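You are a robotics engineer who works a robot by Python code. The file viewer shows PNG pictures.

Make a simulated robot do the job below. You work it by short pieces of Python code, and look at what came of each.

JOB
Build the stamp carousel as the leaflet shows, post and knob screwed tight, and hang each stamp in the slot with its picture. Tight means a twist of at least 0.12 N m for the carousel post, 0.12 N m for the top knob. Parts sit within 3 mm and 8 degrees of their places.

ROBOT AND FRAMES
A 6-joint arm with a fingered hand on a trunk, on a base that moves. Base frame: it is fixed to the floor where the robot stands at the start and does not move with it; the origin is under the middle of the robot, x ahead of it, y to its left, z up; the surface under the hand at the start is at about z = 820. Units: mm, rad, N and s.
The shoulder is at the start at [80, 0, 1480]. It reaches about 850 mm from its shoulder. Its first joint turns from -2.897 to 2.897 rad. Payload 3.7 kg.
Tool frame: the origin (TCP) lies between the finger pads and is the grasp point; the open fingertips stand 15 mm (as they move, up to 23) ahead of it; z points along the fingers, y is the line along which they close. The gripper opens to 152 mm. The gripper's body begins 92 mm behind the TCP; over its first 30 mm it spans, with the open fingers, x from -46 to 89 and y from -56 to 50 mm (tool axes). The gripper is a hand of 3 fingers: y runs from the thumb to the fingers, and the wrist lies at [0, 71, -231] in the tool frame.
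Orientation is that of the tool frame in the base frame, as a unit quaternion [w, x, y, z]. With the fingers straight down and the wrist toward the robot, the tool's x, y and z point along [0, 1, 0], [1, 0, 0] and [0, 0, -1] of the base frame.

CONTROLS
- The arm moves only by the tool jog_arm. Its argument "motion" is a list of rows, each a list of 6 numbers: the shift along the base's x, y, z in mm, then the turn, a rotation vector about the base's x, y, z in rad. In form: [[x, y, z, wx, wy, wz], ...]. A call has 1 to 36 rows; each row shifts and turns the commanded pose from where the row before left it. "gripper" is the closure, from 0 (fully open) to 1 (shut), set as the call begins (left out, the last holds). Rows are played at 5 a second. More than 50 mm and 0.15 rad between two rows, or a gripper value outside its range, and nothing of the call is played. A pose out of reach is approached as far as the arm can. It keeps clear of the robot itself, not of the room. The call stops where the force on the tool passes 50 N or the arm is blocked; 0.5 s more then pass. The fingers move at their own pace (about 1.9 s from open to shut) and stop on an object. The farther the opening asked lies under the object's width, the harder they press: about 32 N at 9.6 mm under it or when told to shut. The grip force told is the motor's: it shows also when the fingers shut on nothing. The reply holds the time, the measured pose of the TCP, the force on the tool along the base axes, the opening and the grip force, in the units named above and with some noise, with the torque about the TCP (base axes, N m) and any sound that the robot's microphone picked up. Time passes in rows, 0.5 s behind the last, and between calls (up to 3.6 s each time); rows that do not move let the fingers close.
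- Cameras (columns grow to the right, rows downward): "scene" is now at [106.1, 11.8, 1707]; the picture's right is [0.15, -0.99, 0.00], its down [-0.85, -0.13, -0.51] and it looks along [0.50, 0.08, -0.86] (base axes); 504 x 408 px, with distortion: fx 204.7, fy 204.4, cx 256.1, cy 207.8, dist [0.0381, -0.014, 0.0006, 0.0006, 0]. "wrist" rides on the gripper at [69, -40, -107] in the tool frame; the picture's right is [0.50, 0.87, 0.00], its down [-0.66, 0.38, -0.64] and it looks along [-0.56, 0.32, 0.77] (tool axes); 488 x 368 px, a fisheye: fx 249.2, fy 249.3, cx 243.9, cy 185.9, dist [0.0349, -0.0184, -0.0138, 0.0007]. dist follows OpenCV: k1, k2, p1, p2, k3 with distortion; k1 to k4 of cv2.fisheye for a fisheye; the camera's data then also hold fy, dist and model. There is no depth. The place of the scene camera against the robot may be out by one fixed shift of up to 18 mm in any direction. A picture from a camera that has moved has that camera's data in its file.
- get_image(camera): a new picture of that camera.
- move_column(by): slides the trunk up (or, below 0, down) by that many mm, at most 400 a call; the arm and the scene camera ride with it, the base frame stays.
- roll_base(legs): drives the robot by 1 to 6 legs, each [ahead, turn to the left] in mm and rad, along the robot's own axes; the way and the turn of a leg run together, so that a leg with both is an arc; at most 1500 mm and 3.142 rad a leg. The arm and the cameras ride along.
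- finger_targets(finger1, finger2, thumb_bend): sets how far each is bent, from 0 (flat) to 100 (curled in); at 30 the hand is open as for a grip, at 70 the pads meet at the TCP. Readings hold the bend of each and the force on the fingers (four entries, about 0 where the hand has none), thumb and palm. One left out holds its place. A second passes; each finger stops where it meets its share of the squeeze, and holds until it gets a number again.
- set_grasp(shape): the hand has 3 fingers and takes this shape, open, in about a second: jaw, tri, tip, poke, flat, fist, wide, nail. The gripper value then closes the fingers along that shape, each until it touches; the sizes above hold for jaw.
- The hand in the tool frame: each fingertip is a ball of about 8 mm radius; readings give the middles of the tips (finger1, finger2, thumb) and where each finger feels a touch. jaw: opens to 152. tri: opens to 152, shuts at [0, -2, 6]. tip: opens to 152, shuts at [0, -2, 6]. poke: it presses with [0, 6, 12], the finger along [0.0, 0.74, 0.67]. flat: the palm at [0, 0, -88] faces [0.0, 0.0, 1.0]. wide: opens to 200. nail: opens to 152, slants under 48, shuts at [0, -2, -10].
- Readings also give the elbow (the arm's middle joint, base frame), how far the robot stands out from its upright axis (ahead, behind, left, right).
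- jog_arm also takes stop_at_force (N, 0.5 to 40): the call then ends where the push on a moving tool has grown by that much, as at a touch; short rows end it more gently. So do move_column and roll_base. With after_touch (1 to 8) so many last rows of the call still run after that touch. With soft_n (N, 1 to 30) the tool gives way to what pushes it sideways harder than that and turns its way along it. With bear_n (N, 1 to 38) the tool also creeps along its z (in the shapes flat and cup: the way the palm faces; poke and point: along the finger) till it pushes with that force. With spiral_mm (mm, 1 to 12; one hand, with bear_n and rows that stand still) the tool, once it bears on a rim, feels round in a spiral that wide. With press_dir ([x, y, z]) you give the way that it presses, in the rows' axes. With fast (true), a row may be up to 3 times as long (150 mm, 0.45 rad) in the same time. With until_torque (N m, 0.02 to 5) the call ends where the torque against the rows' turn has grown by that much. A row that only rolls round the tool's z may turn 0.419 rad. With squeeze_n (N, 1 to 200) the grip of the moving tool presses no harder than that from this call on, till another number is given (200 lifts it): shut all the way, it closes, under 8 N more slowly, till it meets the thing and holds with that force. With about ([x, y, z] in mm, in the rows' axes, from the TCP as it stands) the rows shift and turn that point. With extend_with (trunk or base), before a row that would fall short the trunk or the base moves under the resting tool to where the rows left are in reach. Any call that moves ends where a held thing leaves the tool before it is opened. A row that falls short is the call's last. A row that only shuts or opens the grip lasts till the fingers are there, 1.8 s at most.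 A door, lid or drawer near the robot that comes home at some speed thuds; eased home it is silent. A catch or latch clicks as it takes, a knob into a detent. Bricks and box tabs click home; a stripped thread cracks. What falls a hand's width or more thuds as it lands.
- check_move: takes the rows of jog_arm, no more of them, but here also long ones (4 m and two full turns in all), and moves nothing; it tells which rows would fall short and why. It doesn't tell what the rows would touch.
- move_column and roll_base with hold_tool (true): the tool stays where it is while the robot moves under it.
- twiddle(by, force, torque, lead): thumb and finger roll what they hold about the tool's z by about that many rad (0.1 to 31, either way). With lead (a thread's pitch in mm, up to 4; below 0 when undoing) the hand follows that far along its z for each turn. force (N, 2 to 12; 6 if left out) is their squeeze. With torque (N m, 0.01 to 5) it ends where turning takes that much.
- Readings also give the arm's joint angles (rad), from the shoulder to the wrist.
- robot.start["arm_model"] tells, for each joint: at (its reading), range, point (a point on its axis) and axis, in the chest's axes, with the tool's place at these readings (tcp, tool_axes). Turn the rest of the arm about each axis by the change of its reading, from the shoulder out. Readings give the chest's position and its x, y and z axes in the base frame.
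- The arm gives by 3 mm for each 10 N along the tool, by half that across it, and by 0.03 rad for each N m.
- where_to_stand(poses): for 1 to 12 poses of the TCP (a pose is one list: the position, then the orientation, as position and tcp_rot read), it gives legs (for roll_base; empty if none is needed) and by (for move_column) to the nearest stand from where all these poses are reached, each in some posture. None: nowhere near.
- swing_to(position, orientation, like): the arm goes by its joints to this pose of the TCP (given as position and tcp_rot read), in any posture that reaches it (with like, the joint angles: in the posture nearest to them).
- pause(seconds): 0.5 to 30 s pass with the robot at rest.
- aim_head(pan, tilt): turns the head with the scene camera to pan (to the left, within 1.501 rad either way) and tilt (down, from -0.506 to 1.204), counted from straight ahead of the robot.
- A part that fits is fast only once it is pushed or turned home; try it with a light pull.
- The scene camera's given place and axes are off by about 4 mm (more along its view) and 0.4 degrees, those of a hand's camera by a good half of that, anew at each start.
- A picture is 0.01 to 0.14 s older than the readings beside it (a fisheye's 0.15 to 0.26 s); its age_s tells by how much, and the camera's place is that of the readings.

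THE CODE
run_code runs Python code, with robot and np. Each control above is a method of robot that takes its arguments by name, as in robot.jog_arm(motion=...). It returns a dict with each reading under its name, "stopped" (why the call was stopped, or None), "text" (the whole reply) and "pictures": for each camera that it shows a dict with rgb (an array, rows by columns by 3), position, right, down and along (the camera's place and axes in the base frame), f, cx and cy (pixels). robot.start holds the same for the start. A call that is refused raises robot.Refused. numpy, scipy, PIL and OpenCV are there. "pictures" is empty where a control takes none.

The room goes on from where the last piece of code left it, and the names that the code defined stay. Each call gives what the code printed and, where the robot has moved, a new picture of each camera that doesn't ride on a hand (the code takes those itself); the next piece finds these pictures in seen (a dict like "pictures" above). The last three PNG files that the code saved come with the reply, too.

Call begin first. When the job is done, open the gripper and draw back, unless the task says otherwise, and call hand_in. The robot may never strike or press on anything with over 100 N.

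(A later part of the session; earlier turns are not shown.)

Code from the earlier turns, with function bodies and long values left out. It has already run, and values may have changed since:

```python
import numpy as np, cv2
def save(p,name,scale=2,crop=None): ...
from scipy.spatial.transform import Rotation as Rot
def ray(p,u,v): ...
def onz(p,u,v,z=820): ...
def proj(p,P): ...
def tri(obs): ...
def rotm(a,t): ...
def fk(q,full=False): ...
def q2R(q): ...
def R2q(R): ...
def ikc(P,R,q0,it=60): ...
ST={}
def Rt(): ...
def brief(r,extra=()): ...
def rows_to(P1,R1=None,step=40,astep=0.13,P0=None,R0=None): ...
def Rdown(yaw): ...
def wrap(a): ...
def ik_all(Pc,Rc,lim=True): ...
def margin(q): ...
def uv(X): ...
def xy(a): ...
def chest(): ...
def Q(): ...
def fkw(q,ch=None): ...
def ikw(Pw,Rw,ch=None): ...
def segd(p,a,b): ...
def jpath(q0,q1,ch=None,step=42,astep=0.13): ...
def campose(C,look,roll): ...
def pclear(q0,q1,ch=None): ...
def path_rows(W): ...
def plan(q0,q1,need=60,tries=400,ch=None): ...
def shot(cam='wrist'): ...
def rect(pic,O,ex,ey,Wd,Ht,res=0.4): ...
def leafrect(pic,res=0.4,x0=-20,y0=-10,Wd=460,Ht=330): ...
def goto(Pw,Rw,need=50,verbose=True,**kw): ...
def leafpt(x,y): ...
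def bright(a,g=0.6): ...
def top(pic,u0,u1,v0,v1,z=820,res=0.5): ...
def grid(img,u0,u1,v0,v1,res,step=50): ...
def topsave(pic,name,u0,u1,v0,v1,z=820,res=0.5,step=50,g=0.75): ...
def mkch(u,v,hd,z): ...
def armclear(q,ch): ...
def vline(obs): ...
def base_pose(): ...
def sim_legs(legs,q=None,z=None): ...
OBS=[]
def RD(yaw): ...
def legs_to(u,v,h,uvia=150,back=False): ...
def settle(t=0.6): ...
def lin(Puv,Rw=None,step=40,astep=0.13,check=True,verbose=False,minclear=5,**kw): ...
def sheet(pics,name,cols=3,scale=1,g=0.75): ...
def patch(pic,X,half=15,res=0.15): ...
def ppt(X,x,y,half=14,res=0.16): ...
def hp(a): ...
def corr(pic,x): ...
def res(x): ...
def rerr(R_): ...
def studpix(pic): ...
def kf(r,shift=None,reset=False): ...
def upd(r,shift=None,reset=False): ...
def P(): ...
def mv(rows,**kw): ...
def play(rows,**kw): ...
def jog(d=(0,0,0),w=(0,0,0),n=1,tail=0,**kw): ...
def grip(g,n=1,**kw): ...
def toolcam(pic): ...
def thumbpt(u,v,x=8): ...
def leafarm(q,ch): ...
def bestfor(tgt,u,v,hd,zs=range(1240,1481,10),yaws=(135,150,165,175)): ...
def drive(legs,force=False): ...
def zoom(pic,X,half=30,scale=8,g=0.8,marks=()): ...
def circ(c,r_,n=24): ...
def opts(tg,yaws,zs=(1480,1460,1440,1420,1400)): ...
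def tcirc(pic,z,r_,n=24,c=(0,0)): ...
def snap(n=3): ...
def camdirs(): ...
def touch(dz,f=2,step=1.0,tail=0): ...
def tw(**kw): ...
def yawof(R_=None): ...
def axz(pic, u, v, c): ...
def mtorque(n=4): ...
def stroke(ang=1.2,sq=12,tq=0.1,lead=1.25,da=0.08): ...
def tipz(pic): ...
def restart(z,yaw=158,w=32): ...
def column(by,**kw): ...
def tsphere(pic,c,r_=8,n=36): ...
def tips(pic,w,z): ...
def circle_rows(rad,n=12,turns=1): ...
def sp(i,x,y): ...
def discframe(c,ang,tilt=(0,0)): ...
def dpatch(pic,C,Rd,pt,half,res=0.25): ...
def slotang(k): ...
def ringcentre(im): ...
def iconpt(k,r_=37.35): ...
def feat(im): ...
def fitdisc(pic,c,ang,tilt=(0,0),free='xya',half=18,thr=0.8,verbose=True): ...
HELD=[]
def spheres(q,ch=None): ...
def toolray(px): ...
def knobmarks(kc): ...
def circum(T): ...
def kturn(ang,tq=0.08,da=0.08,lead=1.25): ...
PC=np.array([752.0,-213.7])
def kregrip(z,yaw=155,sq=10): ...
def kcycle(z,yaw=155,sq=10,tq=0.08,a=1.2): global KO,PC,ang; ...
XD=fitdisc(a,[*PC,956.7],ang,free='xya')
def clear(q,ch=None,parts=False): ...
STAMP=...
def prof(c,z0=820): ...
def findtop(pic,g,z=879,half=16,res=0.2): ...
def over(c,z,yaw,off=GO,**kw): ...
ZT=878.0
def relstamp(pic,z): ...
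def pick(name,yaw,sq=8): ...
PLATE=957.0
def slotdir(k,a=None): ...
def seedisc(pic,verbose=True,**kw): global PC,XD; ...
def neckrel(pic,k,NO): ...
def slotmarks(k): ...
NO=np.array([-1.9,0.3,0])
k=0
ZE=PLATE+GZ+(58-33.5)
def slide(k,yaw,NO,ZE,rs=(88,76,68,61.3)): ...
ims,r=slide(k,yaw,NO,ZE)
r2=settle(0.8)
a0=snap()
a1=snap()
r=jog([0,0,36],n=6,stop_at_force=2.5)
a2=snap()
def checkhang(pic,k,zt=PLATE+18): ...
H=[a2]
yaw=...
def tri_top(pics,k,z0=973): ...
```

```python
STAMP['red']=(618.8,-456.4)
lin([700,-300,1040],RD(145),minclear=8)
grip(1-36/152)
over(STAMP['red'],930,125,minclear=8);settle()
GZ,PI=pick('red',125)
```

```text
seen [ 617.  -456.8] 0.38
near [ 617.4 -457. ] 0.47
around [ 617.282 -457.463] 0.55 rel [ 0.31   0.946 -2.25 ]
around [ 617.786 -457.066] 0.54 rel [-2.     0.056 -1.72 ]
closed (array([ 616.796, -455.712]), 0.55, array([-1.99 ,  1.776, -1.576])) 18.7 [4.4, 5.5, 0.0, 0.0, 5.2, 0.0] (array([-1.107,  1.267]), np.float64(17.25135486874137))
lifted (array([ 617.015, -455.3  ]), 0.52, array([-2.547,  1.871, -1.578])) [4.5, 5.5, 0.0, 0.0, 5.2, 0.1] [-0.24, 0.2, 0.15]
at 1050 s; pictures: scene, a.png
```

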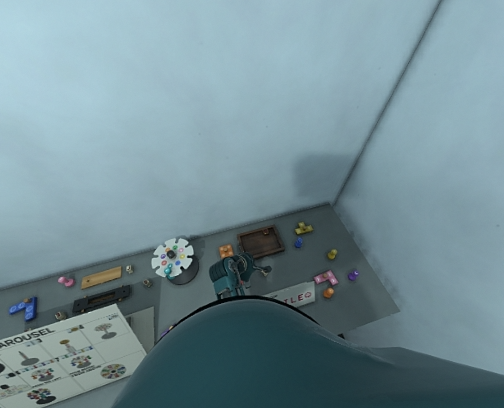

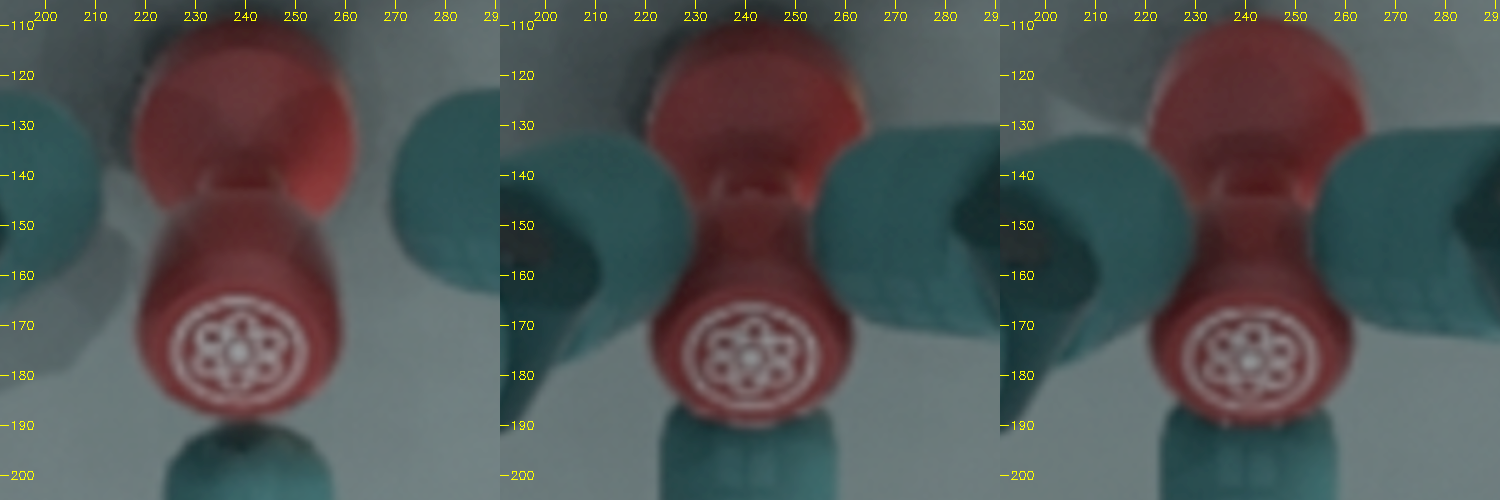

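```python
def neckoff(ims,GZ):
    z0=uv(ims[0]['P'])[2];b=relstamp(ims[0],ZT)[2];t=relstamp(ims[2],uv(ims[2]['P'])[2]-GZ)[2]
    n=t+0.25*(b-t)+[0.3,0,0];n[2]=0;return n
def approach(k,yaw,NO,GZ,ra=106,via=()):
    ZE=PLATE+GZ+24.5
    for tg,y_ in via: lin(tg,RD(y_),minclear=8)
    p_=PC+slotdir(k)*ra
    over(p_,uv(P())[2],yaw,NO,minclear=5);settle();a=snap();seedisc(a)
    c,sc_,rel=relstamp(a,uv(a['P'])[2]-GZ);print('in hand',rel,sc_,ST['finger forces']);assert sc_>0.2 and np.linalg.norm((rel-NO)[:2])<2.5
    r=over(PC+slotdir(k)*ra,ZE,yaw,NO,minclear=0,step=10,stop_at_force=3);assert not r['stopped'];settle();a=snap();seedisc(a);print(Q(),clear(Q(),parts=True))
    return ZE
def release(k,NO,GZ):
    zs=PLATE+17.3+GZ
    r=mv([[0,0,(zs-uv(P())[2])/8,0,0,0]]*8,stop_at_force=2);r2=settle(0.8);print('down',uv(P()),uv(r2['mean force']),r['stopped'] or '')
    a0=snap()
    grip(1-29/152,3);a1=snap();HELD[:]=[]
    r=jog([0,0,40],n=7,stop_at_force=2.5);settle();a2=snap();seedisc(a2);print('hangs at r,t',checkhang(a2,k,PLATE+17.4),r['stopped'] or '')
    return [a0,a1,a2]
NO=neckoff(PI,GZ);print(NO,GZ);HELD[:]=[([0,0,47],15),([0,0,25],8)]
k=1;yaw=145
ZE=approach(k,yaw,NO,GZ,via=[([640,-440,1062],130),([740,-250,1062],150)])
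ims,r=slide(k,yaw,NO,ZE,rs=(88,76,68,61.6))
sheet([zoom(x,(240,150),60,4,g=0.7,marks=[slotmarks(k)]) for x in ims],'a.png',2,g=1)
```

```text
[-2.11   1.417  0.   ] -1.573799209466756
disc [ 752.96 -213.5   956.7 ] ang 162.4 tilt [0. 0.] icons [0, 1, 2] rms 0.07
in hand [-1.695  1.412 -1.578] 0.55 [4.4, 6.0, 0.0, 0.0, 5.3, 0.0]
disc [ 753.18 -213.66  956.7 ] ang 162.7 tilt [0. 0.] icons [1, 2] rms 0.00
[-0.819  0.508  0.     1.262 -0.696 -1.634 -1.803] {'back': 145.2, 'side': 579.8, 'table': 98.4, 'leaf': 59.4, 'self': 178.2, 'o0': 41.7, 'o1': 9.4, 'o2': 296.7, 'o3': 6.9}
88 neck r,t [87.7  1.3] z 979.5 ang 162.3 PC [ 753.3 -213.3] F [ 0.2  0.  -0.1]  
76 neck r,t [76.  -0.3] z 979.4 ang 162.3 PC [ 753.2 -213.9] F [ 0.2  0.4 -0.2]  
68 neck r,t [68.4 -0.4] z 980.5 ang 162.3 PC [ 752.9 -213.8] F [-0.1 -0.2 -0.4]  
61.6 neck r,t [60.9  0.3] z 979.9 ang 162.6 PC [ 752.9 -213.2] F [ 0.1 -0.3 -0. ]
at 1067 s; pictures: scene, a.png
```

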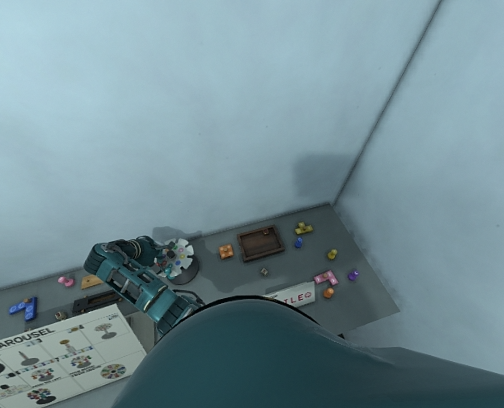

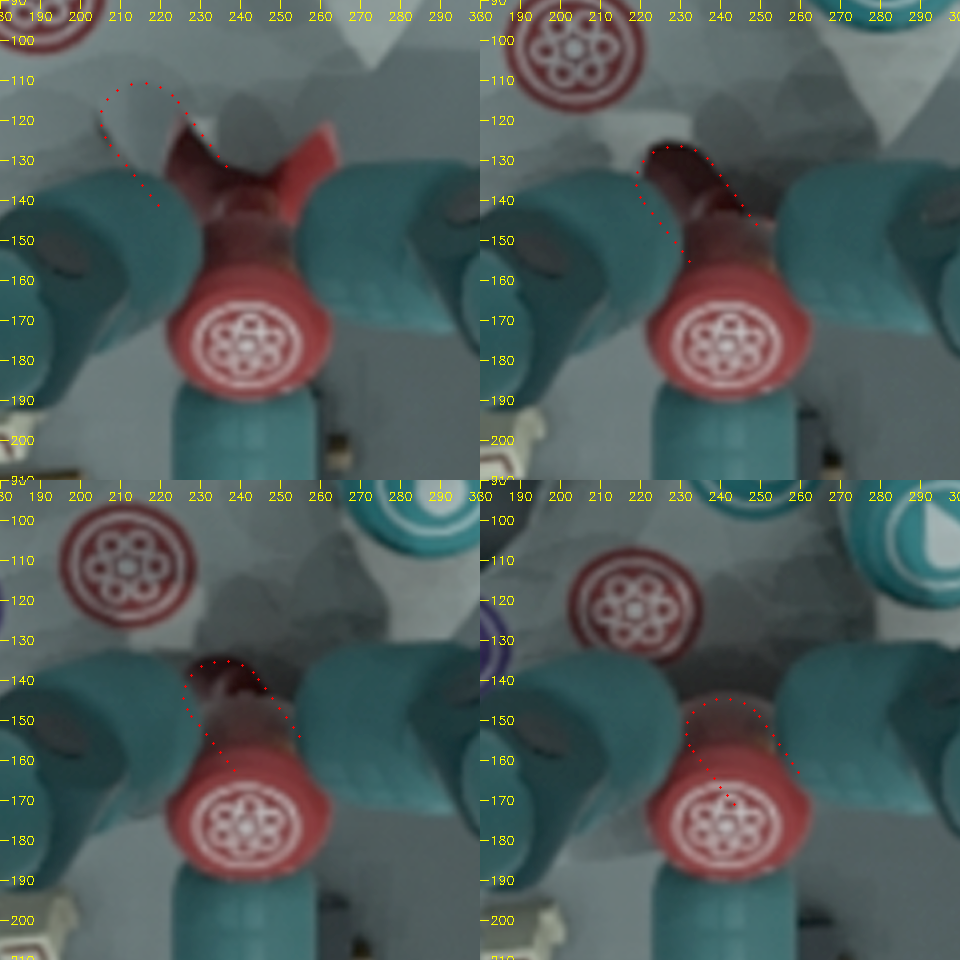

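```python
ims=release(k,NO,GZ);print('teal',checkhang(ims[2],0,PLATE+17.4))
sheet([zoom(x,(240,130),80,3,g=0.7) for x in ims],'a.png',3,g=1)
lin([735,-200,1045],RD(148),minclear=8)
lin([660,-450,1040],RD(125),minclear=8)
grip(1-60/152)
lin([560,-720,1020],RD(80),minclear=8);settle();R0_=snap()
lin([520,-850,970],RD(65),minclear=8);settle();R1_=snap()
sheet([R0_,R1_],'w.png',2,1.6)
```

```text
down [ 724.633 -161.845  972.5  ] [-0.013 -0.11   0.15 ] 
disc [ 753.12 -213.56  956.7 ] ang 162.8 tilt [0. 0.] icons [0, 1, 2, 4, 7] rms 0.40
hangs at r,t (np.float64(60.4), np.float64(0.6), 0.4) 
teal (np.float64(60.3), np.float64(0.5), 0.59)
at 1082 s; pictures: scene, a.png, w.png
```

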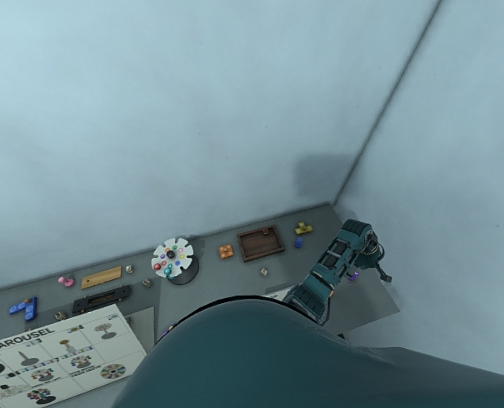

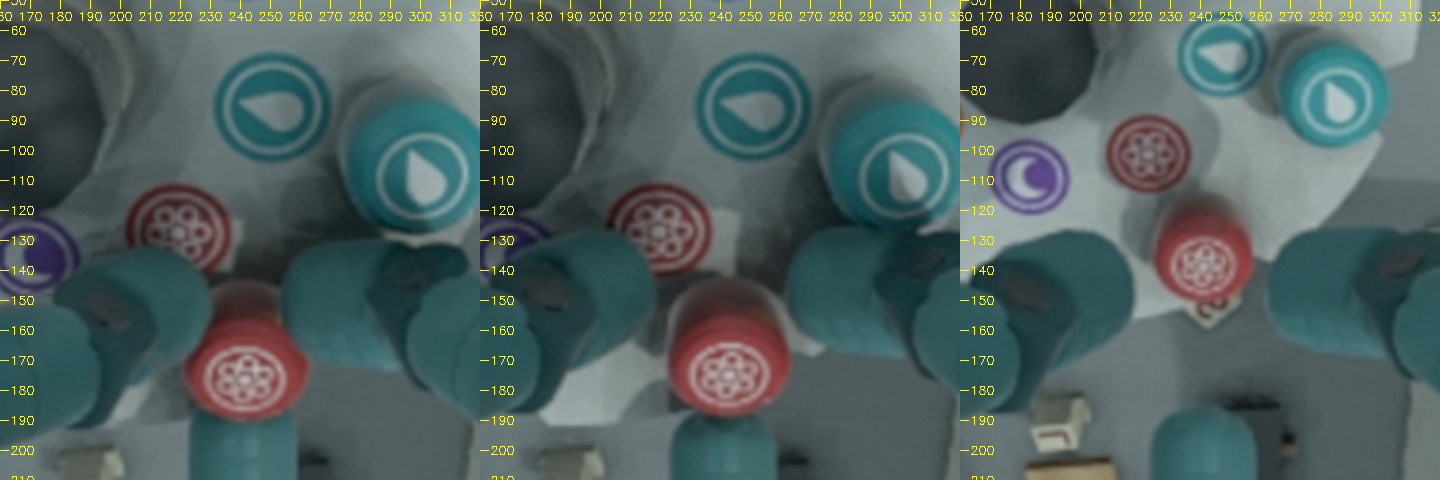

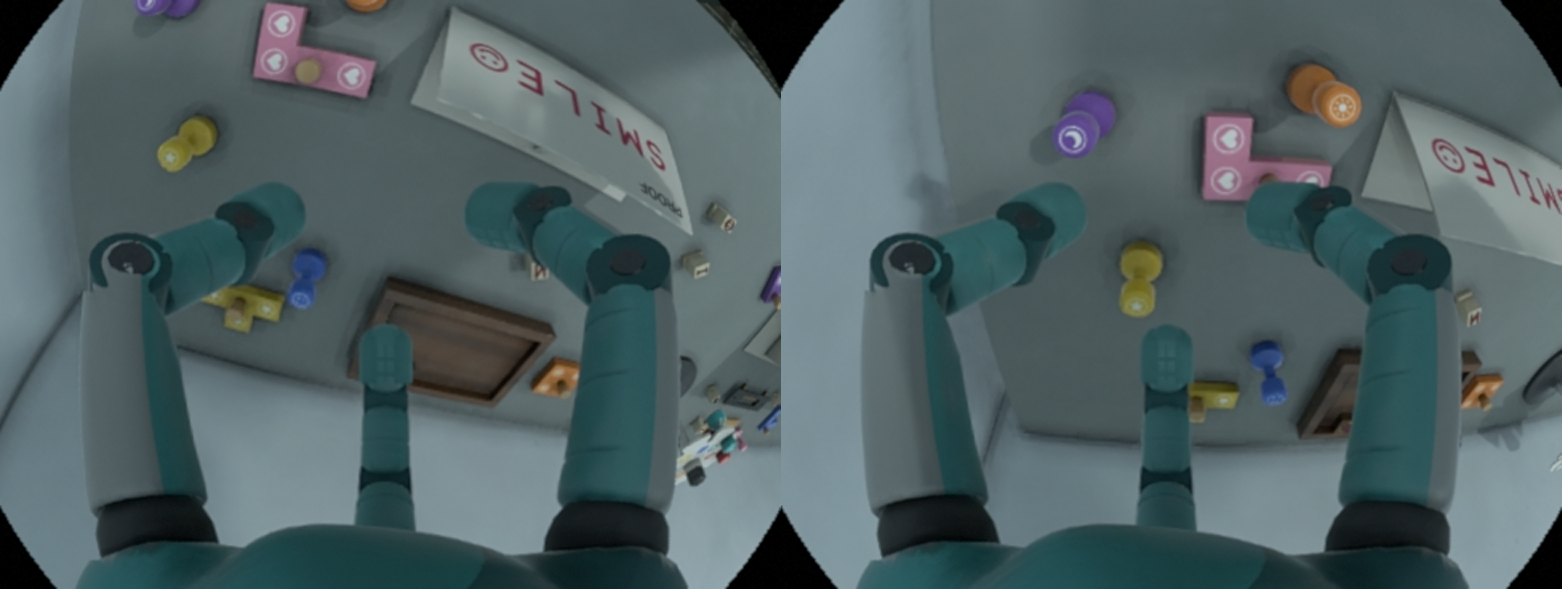

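```python
for n,(pic,i,px) in dict(purple=(R1_,1,(1072,139)),orange=(R1_,1,(1342,106)),yellow=(R1_,1,(1137,303)),blue=(R0_,0,(301,299))).items():
    g=uv(onz(pic,*sp(i,*px),ZT))[:2];c=findtop(pic,g,ZT);print(n,g,c);STAMP[n]=tuple(c[0] if c[1]>0.2 else g)
for n,a,b in (('front',(454,8),(1394,92)),('back',(412,103),(1362,198)),('ridge',(437,112),(1437,233))):
    X,e=tri([(R0_,*sp(0,*a)),(R1_,*sp(1,*b))]);print(n,uv(X),e)
opts([*STAMP['purple'],875],(50,60,75,85),zs=(1478,1450))
opts([*STAMP['orange'],875],(40,60,75),zs=(1478,1450))
opts([*STAMP['yellow'],875],(60,75,90,100),zs=(1478,1450))
```

```text
purple [ 505.52  -900.704] (array([ 505.52 , -900.504]), 0.39, 6.75)
orange [ 471.494 -766.897] (array([ 472.094, -766.697]), 0.31, 6.75)
yellow [ 611.557 -862.396] (array([ 614.157, -862.796]), 0.07, 7.0)
blue [ 708.237 -742.233] (array([ 709.037, -742.633]), 0.11, 7.25)
front [ 461.638 -706.769  822.651] [array([ 0.5, -0.5]), array([-0.4,  0.6])]
back [ 540.629 -708.474  827.475] [array([-0.1,  0.1]), array([ 0.1, -0.2])]
ridge [ 522.384 -703.484  909.091] [array([ 2.3, -2.4]), array([-1.9,  2.6])]
[np.float64(505.5197574602312), np.float64(-900.5038363911054), 875] 50 1450: m0.65 q4 0.69 q7 -1.7 leaf 462 back 307
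[np.float64(505.5197574602312), np.float64(-900.5038363911054), 875] 60 1478: m0.51 q4 0.54 q7 -1.8 leaf 479 back 317 | 1450: m0.77 q4 0.81 q7 -1.9 leaf 456 back 317
[np.float64(505.5197574602312), np.float64(-900.5038363911054), 875] 75 1478: m0.69 q4 0.73 q7 -2.1 leaf 469 back 319 | 1450: m0.76 q4 0.92 q7 -2.2 leaf 450 back 319
[np.float64(505.5197574602312), np.float64(-900.5038363911054), 875] 85 1478: m0.61 q4 0.80 q7 -2.4 leaf 466 back 323 | 1450: m0.53 q4 0.98 q7 -2.5 leaf 448 back 323
[np.float64(472.0944980572184), np.float64(-766.6967468121894), 875] 40 1478: m0.54 q4 1.34 q7 -1.6 leaf 387 back 332 | 1450: m0.46 q4 1.46 q7 -1.7 leaf 378 back 332
[np.float64(472.0944980572184), np.float64(-766.6967468121894), 875] 60 1478: m0.75 q4 1.44 q7 -2.0 leaf 374 back 350 | 1450: m0.67 q4 1.56 q7 -2.0 leaf 366 back 350
[np.float64(472.0944980572184), np.float64(-766.6967468121894), 875] 75 1478: m0.77 q4 1.50 q7 -2.2 leaf 368 back 353 | 1450: m0.71 q4 1.61 q7 -2.3 leaf 359 back 353
[np.float64(611.5566094314627), np.float64(-862.3957741435325), 875] 60 1450: m0.39 q4 0.42 q7 -1.6 leaf 457 back 211
[np.float64(611.5566094314627), np.float64(-862.3957741435325), 875] 75 1450: m0.66 q4 0.70 q7 -1.9 leaf 444 back 213
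[np.float64(611.5566094314627), np.float64(-862.3957741435325), 875] 90 1478: m0.56 q4 0.59 q7 -2.1 leaf 458 back 220 | 1450: m0.73 q4 0.83 q7 -2.3 leaf 437 back 220
[np.float64(611.5566094314627), np.float64(-862.3957741435325), 875] 100 1478: m0.58 q4 0.68 q7 -2.4 leaf 453 back 227 | 1450: m0.49 q4 0.89 q7 -2.5 leaf 435 back 227
at 1082 s; pictures: none, as the robot has not moved
```

```python
OBS[:]=[(*PC,14,996),(*PC,79,958),(*PC,73,975)]+[(510,v_,16,912) for v_ in np.arange(-695,-510,30)]+[(500,v_,40,850) for v_ in np.arange(-672,-540,40)]
grip(1-36/152)
over(STAMP['purple'],925,72,minclear=8);settle()
GZ,PI=pick('purple',72)
NO=neckoff(PI,GZ);print(NO,GZ);HELD[:]=[([0,0,47],15),([0,0,25],8)]
```

```text
seen [ 506.52  -899.504] 0.42
near [ 506.52  -899.304] 0.48
around [ 506.102 -901.027] 0.56 rel [-0.109 -0.379 -1.757]
around [ 506.996 -900.592] 0.52 rel [-2.395  0.355 -1.605]
around [ 506.467 -900.056] 0.54 rel [-1.129  0.366 -1.798]
closed (array([ 508.298, -897.996]), 0.55, array([-2.293,  2.632, -1.87 ])) 19.4 [4.9, 4.4, 0.0, 0.1, 4.8, 0.0] (array([-0.628,  1.252]), np.float64(17.25957186586208))
lifted (array([ 509.004, -897.433]), 0.54, array([-2.42 ,  2.884, -1.873])) [4.8, 4.3, 0.0, 0.0, 4.8, 0.0] [-0.33, -0.02, -0.29]
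[-1.797  2.255  0.   ] -1.8553645985101639
at 1095 s; pictures: scene, a.png
```

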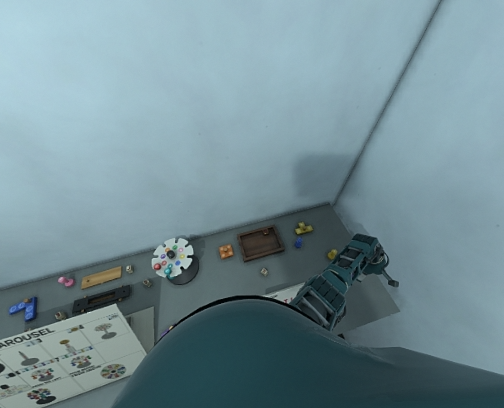

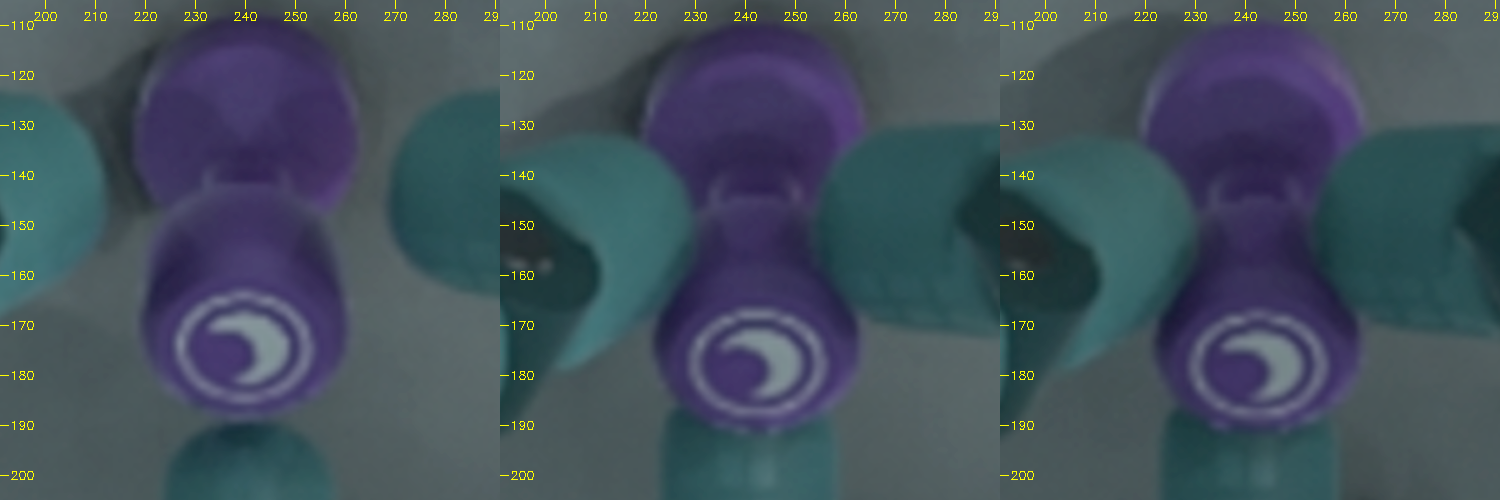

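```python
GO=np.array([-1.9,1.3,0])
k=2;yaw=160
lin([506,-890,1000],RD(72),minclear=8)
ZE=approach(k,yaw,NO,GZ,via=[([620,-720,1062],90),([700,-450,1062],128),([760,-250,1062],155)])
ims,r=slide(k,yaw,NO,ZE,rs=(88,76,68,61.8))
sheet([zoom(x,(240,150),60,4,g=0.7,marks=[slotmarks(k)]) for x in ims],'a.png',2,g=1)
```

```text
Traceback (most recent call last):
  File "code118", line 5, in <module>
    ZE=approach(k,yaw,NO,GZ,via=[([620,-720,1062],90),([700,-450,1062],128),([760,-250,1062],155)])
  File "code114", line 9, in approach
    over(p_,uv(P())[2],yaw,NO,minclear=5);settle();a=snap();seedisc(a)
    ~~~~^^^^^^^^^^^^^^^^^^^^^^^^^^^^^^^^^
  File "code107", line 15, in over
    def over(c,z,yaw,off=GO,**kw): return lin(np.r_[c[:2],z]-uv(RD(yaw)@off),RD(yaw),**kw)
                                          ~~~^^^^^^^^^^^^^^^^^^^^^^^^^^^^^^^^^^^^^^^^^^^^^
  File "code23", line 17, in lin
    if min(c.values())<minclear: raise RuntimeError('not clear at %s %s'%(uv(pp),c))
                                 ^^^^^^^^^^^^^^^^^^^^^^^^^^^^^^^^^^^^^^^^^^^^^^^^^^^
RuntimeError: not clear at [ 766.402 -215.19  1061.603] {'back': 75.6, 'side': 580.9, 'table': 179.6, 'leaf': 167.3, 'self': 207.5, 'o0': 3.6, 'o1': 41.6, 'o2': 24.6, 'o3': 396.7, 'o4': 373.3, 'o5': 350.7, 'o6': 329.2, 'o7': 308.8, 'o8': 289.8, 'o9': 272.4, 'o10': 403.5, 'o11': 377.2, 'o12': 353.2, 'o13': 331.8}
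at 1102 s; pictures: scene
```

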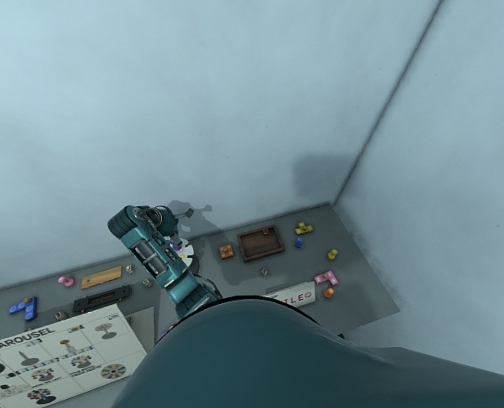

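```python
def over(c,z,yaw,off=None,**kw): return lin(np.r_[c[:2],z]-uv(RD(yaw)@(GO if off is None else off)),RD(yaw),**kw)
ZE=approach(k,yaw,NO,GZ,via=[([762,-255,1080],155)])
ims,r=slide(k,yaw,NO,ZE,rs=(88,76,68,61.8))
sheet([zoom(x,(240,150),60,4,g=0.7,marks=[slotmarks(k)]) for x in ims],'a.png',2,g=1)
```

```text
disc [ 752.   -213.95  956.7 ] ang 162.7 tilt [0. 0.] icons [0, 1, 2] rms 0.09
in hand [-2.464  2.597 -1.851] 0.53 [4.8, 4.9, 0.0, 0.0, 4.7, 0.0]
disc [ 751.94 -214.41  956.7 ] ang 162.6 tilt [0. 0.] icons [0, 1, 2] rms 0.25
[-0.696  0.689  0.     0.929 -0.614 -1.283 -2.016] {'back': 56.9, 'side': 580.5, 'table': 98.2, 'leaf': 112.3, 'self': 231.6, 'o0': 44.8, 'o1': 8.9, 'o2': 6.8, 'o3': 465.6, 'o4': 442.2, 'o5': 419.5, 'o6': 397.6, 'o7': 376.7, 'o8': 356.9, 'o9': 338.4, 'o10': 472.1, 'o11': 445.1, 'o12': 420.0, 'o13': 396.9}
88 neck r,t [87.9 -1.4] z 979.8 ang 162.4 PC [ 751.1 -214.2] F [-0.2  0.2 -0.2]  
76 neck r,t [77.2  0.6] z 979.7 ang 162.5 PC [ 751.6 -214.8] F [ 0.3 -0.1 -0.2]  
68 neck r,t [66.1  0.2] z 979.6 ang 162.7 PC [ 752.4 -213.4] F [ 0.  -0.3  0.2]  
61.8 neck r,t [62.1  0.1] z 979.6 ang 162.6 PC [ 752.  -213.8] F [ 0.   0.2 -0.3]
at 1117 s; pictures: scene, a.png
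```

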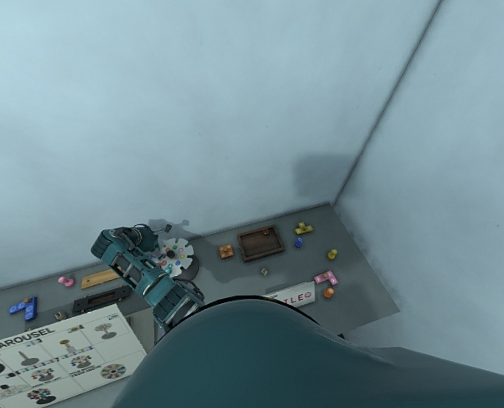

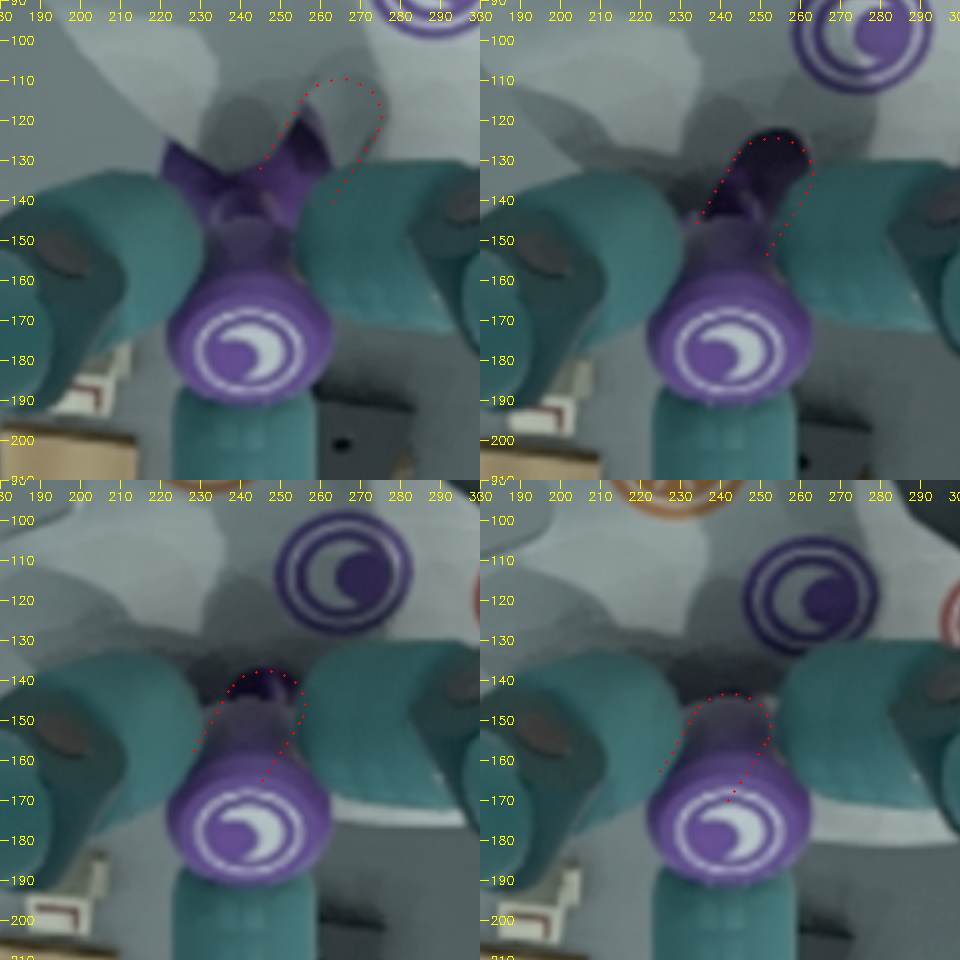

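```python
def orbit(k,da_deg,yaw0,yaw1,NO,ZE,chunk=15,rr=62.2):
    global XD
    n=int(round(abs(da_deg)/chunk));a0=XD[3]+slotang(k);pc=PC.copy();ims=[]
    for i in range(n):
        rows=[];Pp=P();Rp=Rt();m=8
        for j in range(1,m+1):
            f=(i+j/m)/n;a=a0+np.radians(da_deg)*f;Rn=RD(yaw0+(yaw1-yaw0)*f)
            Pn=xy(np.r_[pc+rr*np.array([np.cos(a),np.sin(a)]),ZE])-Rn@NO
            rows.append(np.r_[Pn-Pp,Rot.from_matrix(Rn@Rp.T).as_rotvec()]);Pp,Rp=Pn,Rn
        assert ikw(Pp,Rp)
        r=mv(rows,stop_at_force=2.5);r2=settle(0.6);s_=snap();XD=XD.copy();XD[3]=a-slotang(k)-np.radians(np.sign(da_deg)*1.0)
        x=seedisc(s_,False,half=22);ims.append(s_)
        print('ang %.1f'%np.degrees(XD[3]),'PC',PC.round(1),'neck',np.round(neckrel(s_,k,NO),1),'F',uv(r2['mean force']).round(1),'nofit' if x is None else '',r['stopped'] or '')
        if r['stopped']: break
        pc=0.7*pc+0.3*PC
    return ims
ims=orbit(k,-30,160,149,NO,ZE)
sheet(ims,'a.png',2,1.5)
```

```text
ang 147.4 PC [ 750.7 -213.8] neck [62.6 -0.8] F [ 0.  -0.2  0.1]  
ang 132.0 PC [ 750.5 -213.2] neck [62.6 -0.8] F [ 0.2 -0.1 -0.1]
at 1122 s; pictures: scene, a.png
```

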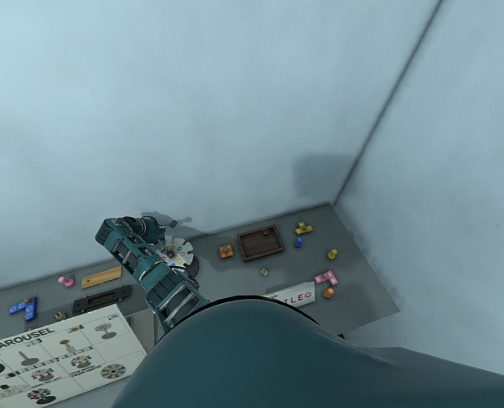

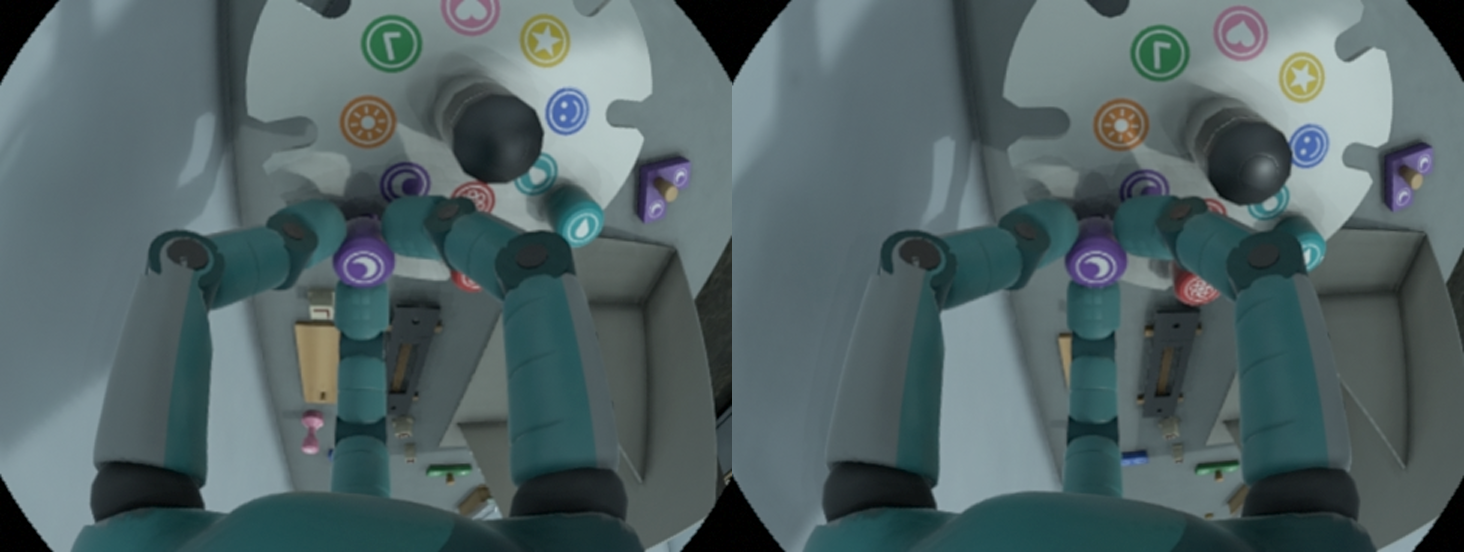

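```python
ims=orbit(k,-75,149,115,NO,ZE)
yaw=115
im2,r=slide(k,yaw,NO,ZE,rs=(61.6,))
print(clear(Q(),parts=True))
if not r['stopped']:
    ims=release(k,NO,GZ)
    sheet([zoom(x,(260,150),80,3,g=0.7) for x in ims],'a.png',3,g=1)
```

```text
ang 117.6 PC [ 749.9 -214. ] neck [63.2 -0.2] F [0.1 0.1 0.2]  
ang 102.2 PC [ 749.8 -213. ] neck [62.9 -1. ] F [-0.   0.1 -0.5]  
ang 88.5 PC [ 750.2 -214.1] neck [62.1 -0.6] F [-0.2 -0.2 -0.3]  
ang 71.6 PC [ 750.1 -212.8] neck [62.1 -0.4] F [-0.1 -0.3 -0.2]  
ang 57.1 PC [ 750.2 -211.5] neck [63.1 -1.3] F [-0.2  0.2  0.1]  
61.6 neck r,t [61.9  0.1] z 979.4 ang 57.2 PC [ 749.8 -211.1] F [0.3 0.3 0. ]  
{'back': 54.0, 'side': 580.5, 'table': 98.5, 'leaf': 159.0, 'self': 253.1, 'o0': 19.9, 'o1': -15.0, 'o2': -15.0, 'o3': 426.8, 'o4': 404.3, 'o5': 382.7, 'o6': 362.2, 'o7': 342.8, 'o8': 324.7, 'o9': 308.2, 'o10': 437.5, 'o11': 412.4, 'o12': 388.1, 'o13': 365.0}
down [ 801.256 -247.141  972.525] [-0.077  0.119 -0.27 ] 
disc [ 750.96 -212.82  956.7 ] ang 56.7 tilt [0. 0.] icons [4, 5, 6] rms 0.24
hangs at r,t (np.float64(61.2), np.float64(-0.7), 0.44)
at 1144 s; pictures: scene, a.png
```

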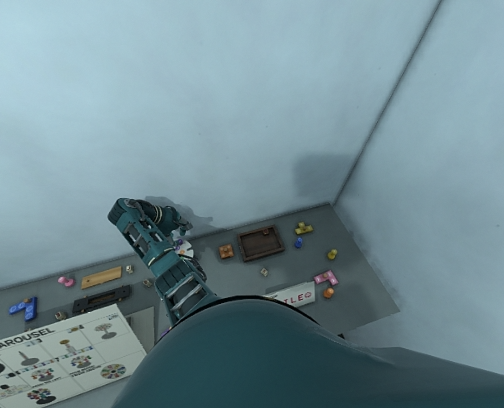

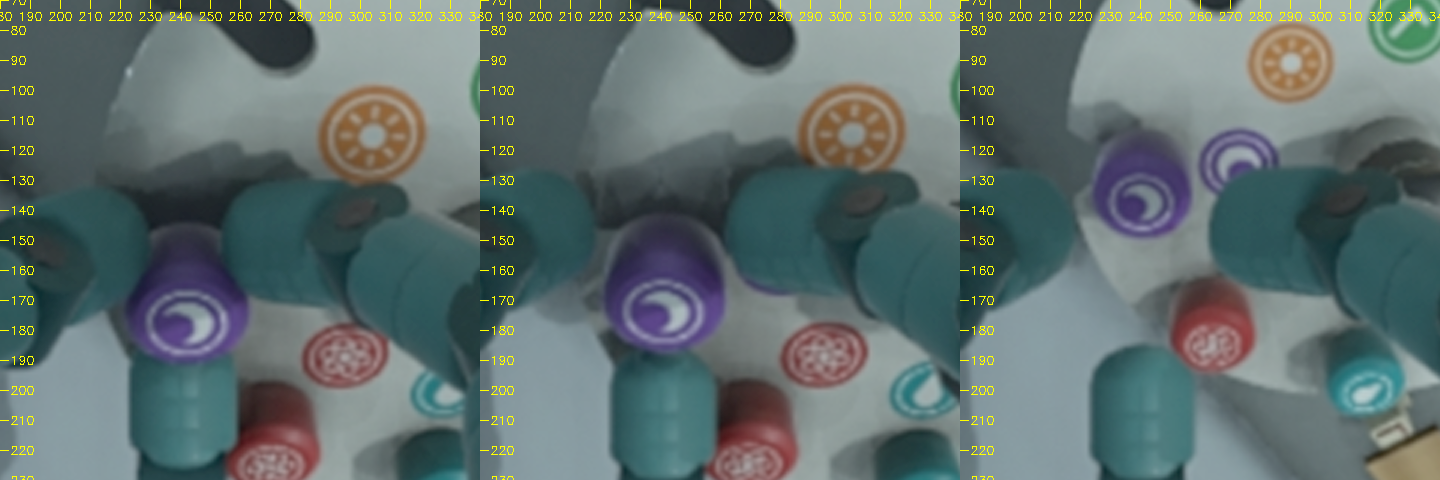

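```python
lin([790,-235,1045],RD(130),minclear=8)
grip(1-100/152)
H=[]
for tg,yaw in (([775,-170,1050],150),([735,-190,1050],135)):
    lin(tg,RD(yaw),minclear=8);settle();H.append(snap());seedisc(H[-1]);fitdisc(H[-1],[*PC,956.7],XD[3],free='all');print([checkhang(H[-1],j,PLATE+17.4) for j in range(3)])
sheet(H,'w.png',2,1.6)
grip(1-36/152)
lin([660,-450,1040],RD(125),minclear=8)
lin([500,-760,1000],RD(65),minclear=8)
over(STAMP['orange'],935,60,minclear=8);settle();print(Q(),min(clear(Q(),parts=True).values()))
GZ,PI=pick('orange',60)
NO=neckoff(PI,GZ);print(NO,GZ);HELD[:]=[([0,0,47],15),([0,0,25],8)]
```

```text
disc [ 750.96 -213.32  956.7 ] ang 56.5 tilt [0. 0.] icons [0, 1, 2, 4, 5, 6, 7] rms 0.25
disc [ 751.36 -213.43  957.76] ang 56.8 tilt [-0.02   0.037] icons [0, 1, 2, 4, 5, 6, 7] rms 0.10
[(np.float64(60.1), np.float64(-0.4), 0.46), (np.float64(61.2), np.float64(-0.4), 0.43), (np.float64(60.7), np.float64(1.2), 0.48)]
disc [ 750.94 -213.27  956.7 ] ang 56.4 tilt [0. 0.] icons [0, 1, 2, 4, 5, 6, 7] rms 0.30
disc [ 751.17 -213.13  956.02] ang 56.6 tilt [-0.004  0.032] icons [0, 1, 2, 4, 5, 6, 7] rms 0.06
[(np.float64(58.9), np.float64(0.2), 0.32), (np.float64(59.8), np.float64(-0.5), 0.14), (np.float64(59.7), np.float64(0.5), 0.39)]
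[ 1.018  0.115  0.     1.682 -0.611 -1.447 -2.1  ] 48.8
seen [ 472.894 -768.097] 0.4
near [ 472.894 -768.097] 0.46
around [ 473.738 -767.442] 0.51 rel [-2.333  1.571 -2.511]
closed (array([ 473.738, -768.242]), 0.52, array([-2.732,  0.878, -2.51 ])) 18.3 [4.8, 6.0, 0.0, 0.0, 5.6, 0.0] (array([-1.018,  0.158]), np.float64(17.208832561361078))
lifted (array([ 473.76 , -768.323]), 0.52, array([-2.632,  1.052, -2.511])) [5.8, 8.0, 0.0, 0.0, 7.5, 0.0] [-0.17, 0.14, -0.24]
[-2.257  1.182  0.   ] -2.517715630266366
at 1165 s; pictures: scene, w.png, a.png
```

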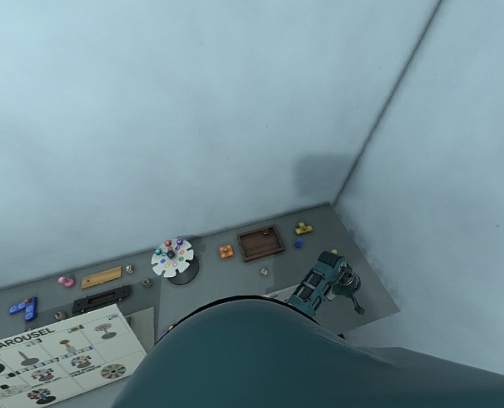

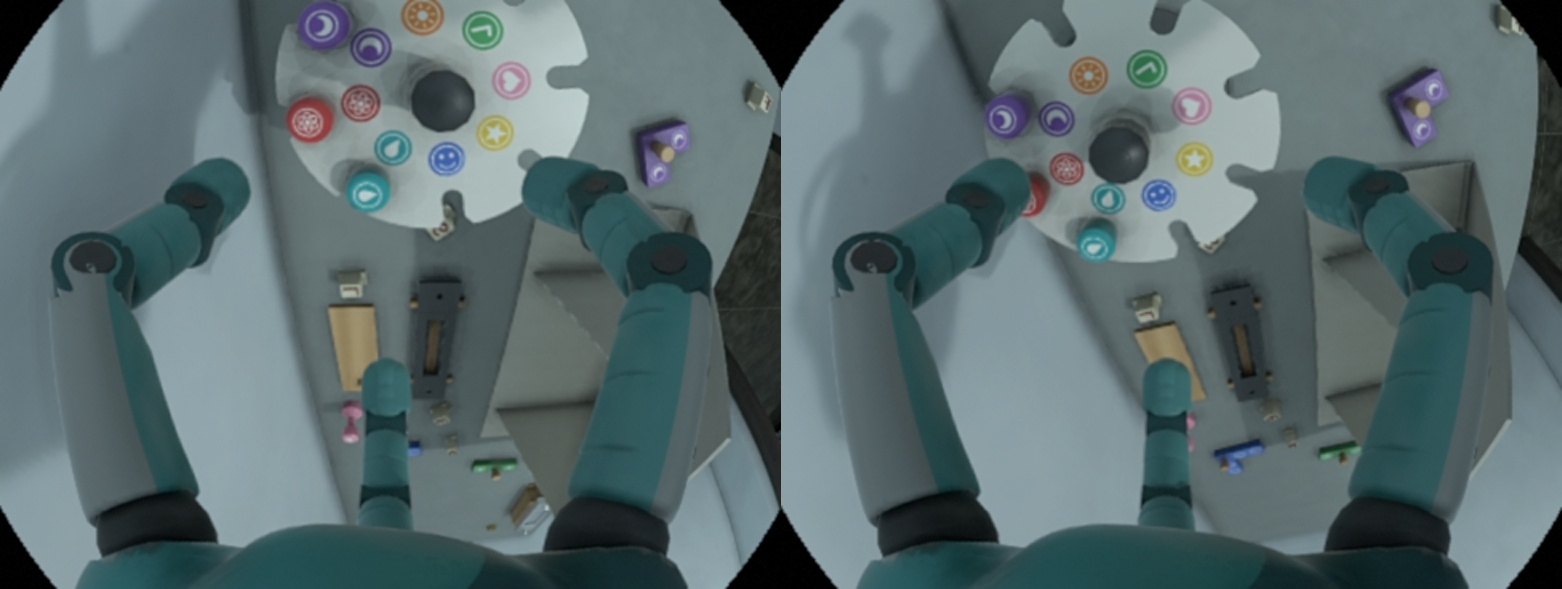

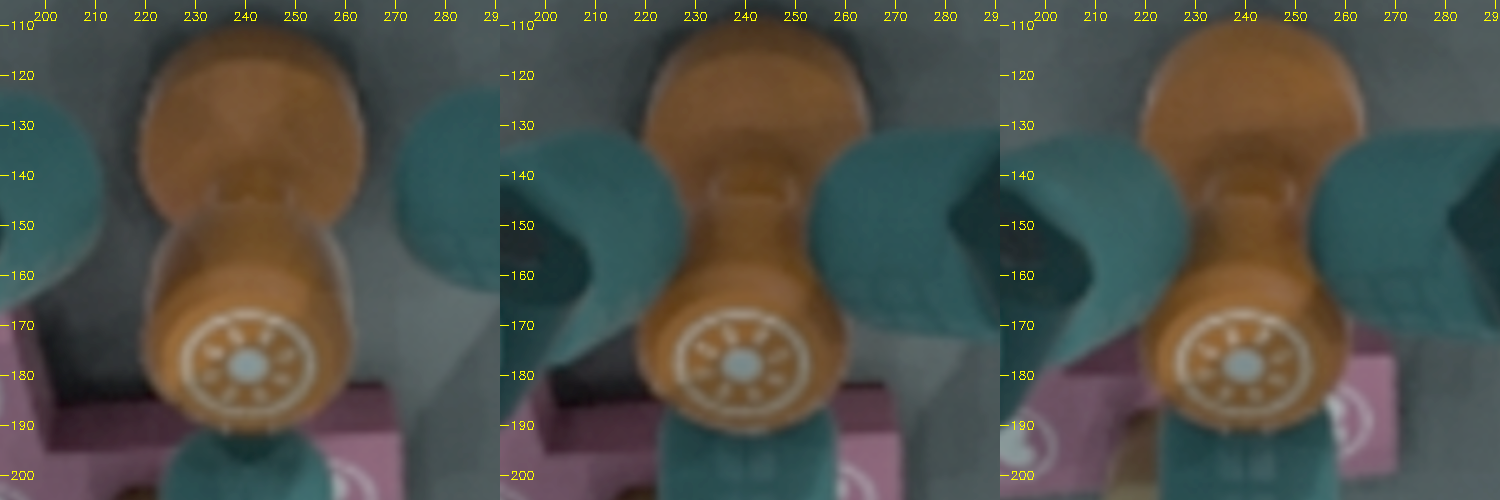

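```python
TILT=np.array([-0.012,0.034])
def seedisc(pic,verbose=True,**kw):
    global XD,PC
    x=fitdisc(pic,[*PC,956.8],XD[3],tilt=TILT,free='xya',verbose=verbose,**kw)
    if x is not None: XD=x;PC=x[:2].copy()
    return x
def platez(k):
    d=slotdir(k)*62;return 956.9+TILT[0]*d[1]-TILT[1]*d[0]
def approach(k,yaw,NO,GZ,ra=106,via=()):
    global PLATE
    PLATE=platez(k);ZE=PLATE+GZ+24.5
    for tg,y_ in via: lin(tg,RD(y_),minclear=8)
    p_=PC+slotdir(k)*ra
    over(p_,uv(P())[2],yaw,NO,minclear=5);settle();a=snap();seedisc(a)
    c,sc_,rel=relstamp(a,uv(a['P'])[2]-GZ);print('in hand',rel,sc_,ST['finger forces']);assert sc_>0.12 and np.linalg.norm((rel-NO)[:2])<2.5
    r=over(PC+slotdir(k)*ra,ZE,yaw,NO,minclear=0,step=10,stop_at_force=3);assert not r['stopped'];settle();a=snap();seedisc(a);print(Q(),{k_:v_ for k_,v_ in clear(Q(),parts=True).items() if v_<80})
    return ZE
k=3;yaw=136
lin([474,-768,1010],RD(60),minclear=8)
ZE=approach(k,yaw,NO,GZ,via=[([600,-690,1030],88),([700,-450,1030],125)])
ims,r=slide(k,yaw,NO,ZE,rs=(88,76,68,61.6))
sheet([zoom(x,(240,170),90,3,g=0.7,marks=[slotmarks(k)]) for x in ims],'a.png',2,g=1)
```

```text
few icons 1
in hand [-2.568  1.09  -2.514] 0.52 [4.4, 7.9, 0.1, 0.0, 7.6, 0.1]
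disc [ 750.8  -211.76  956.8 ] ang 56.6 tilt [-0.012  0.034] icons [4, 6] rms 0.20
[-0.361  0.377  0.     1.482 -0.62  -1.527 -2.1  ] {'o0': 42.4, 'o1': 11.6, 'o2': 9.2}
88 neck r,t [88.7 -0.2] z 978.8 ang 56.9 PC [ 750.4 -210.8] F [ 0.3 -0.  -0.4]  
76 neck r,t [75.1 -0.4] z 979.6 ang 57.0 PC [ 751.4 -211.1] F [ 0.2  0.1 -0.3]  
few icons 1
68 neck r,t [67.5 -0.8] z 979.3 ang 57.0 PC [ 751.4 -211.1] F [0.1 0.1 0. ] nofit 
few icons 1
61.6 neck r,t [61.8  0.1] z 979.1 ang 57.0 PC [ 751.4 -211.1] F [ 0.1 -0.   0.1] nofit
at 1182 s; pictures: scene, a.png
```

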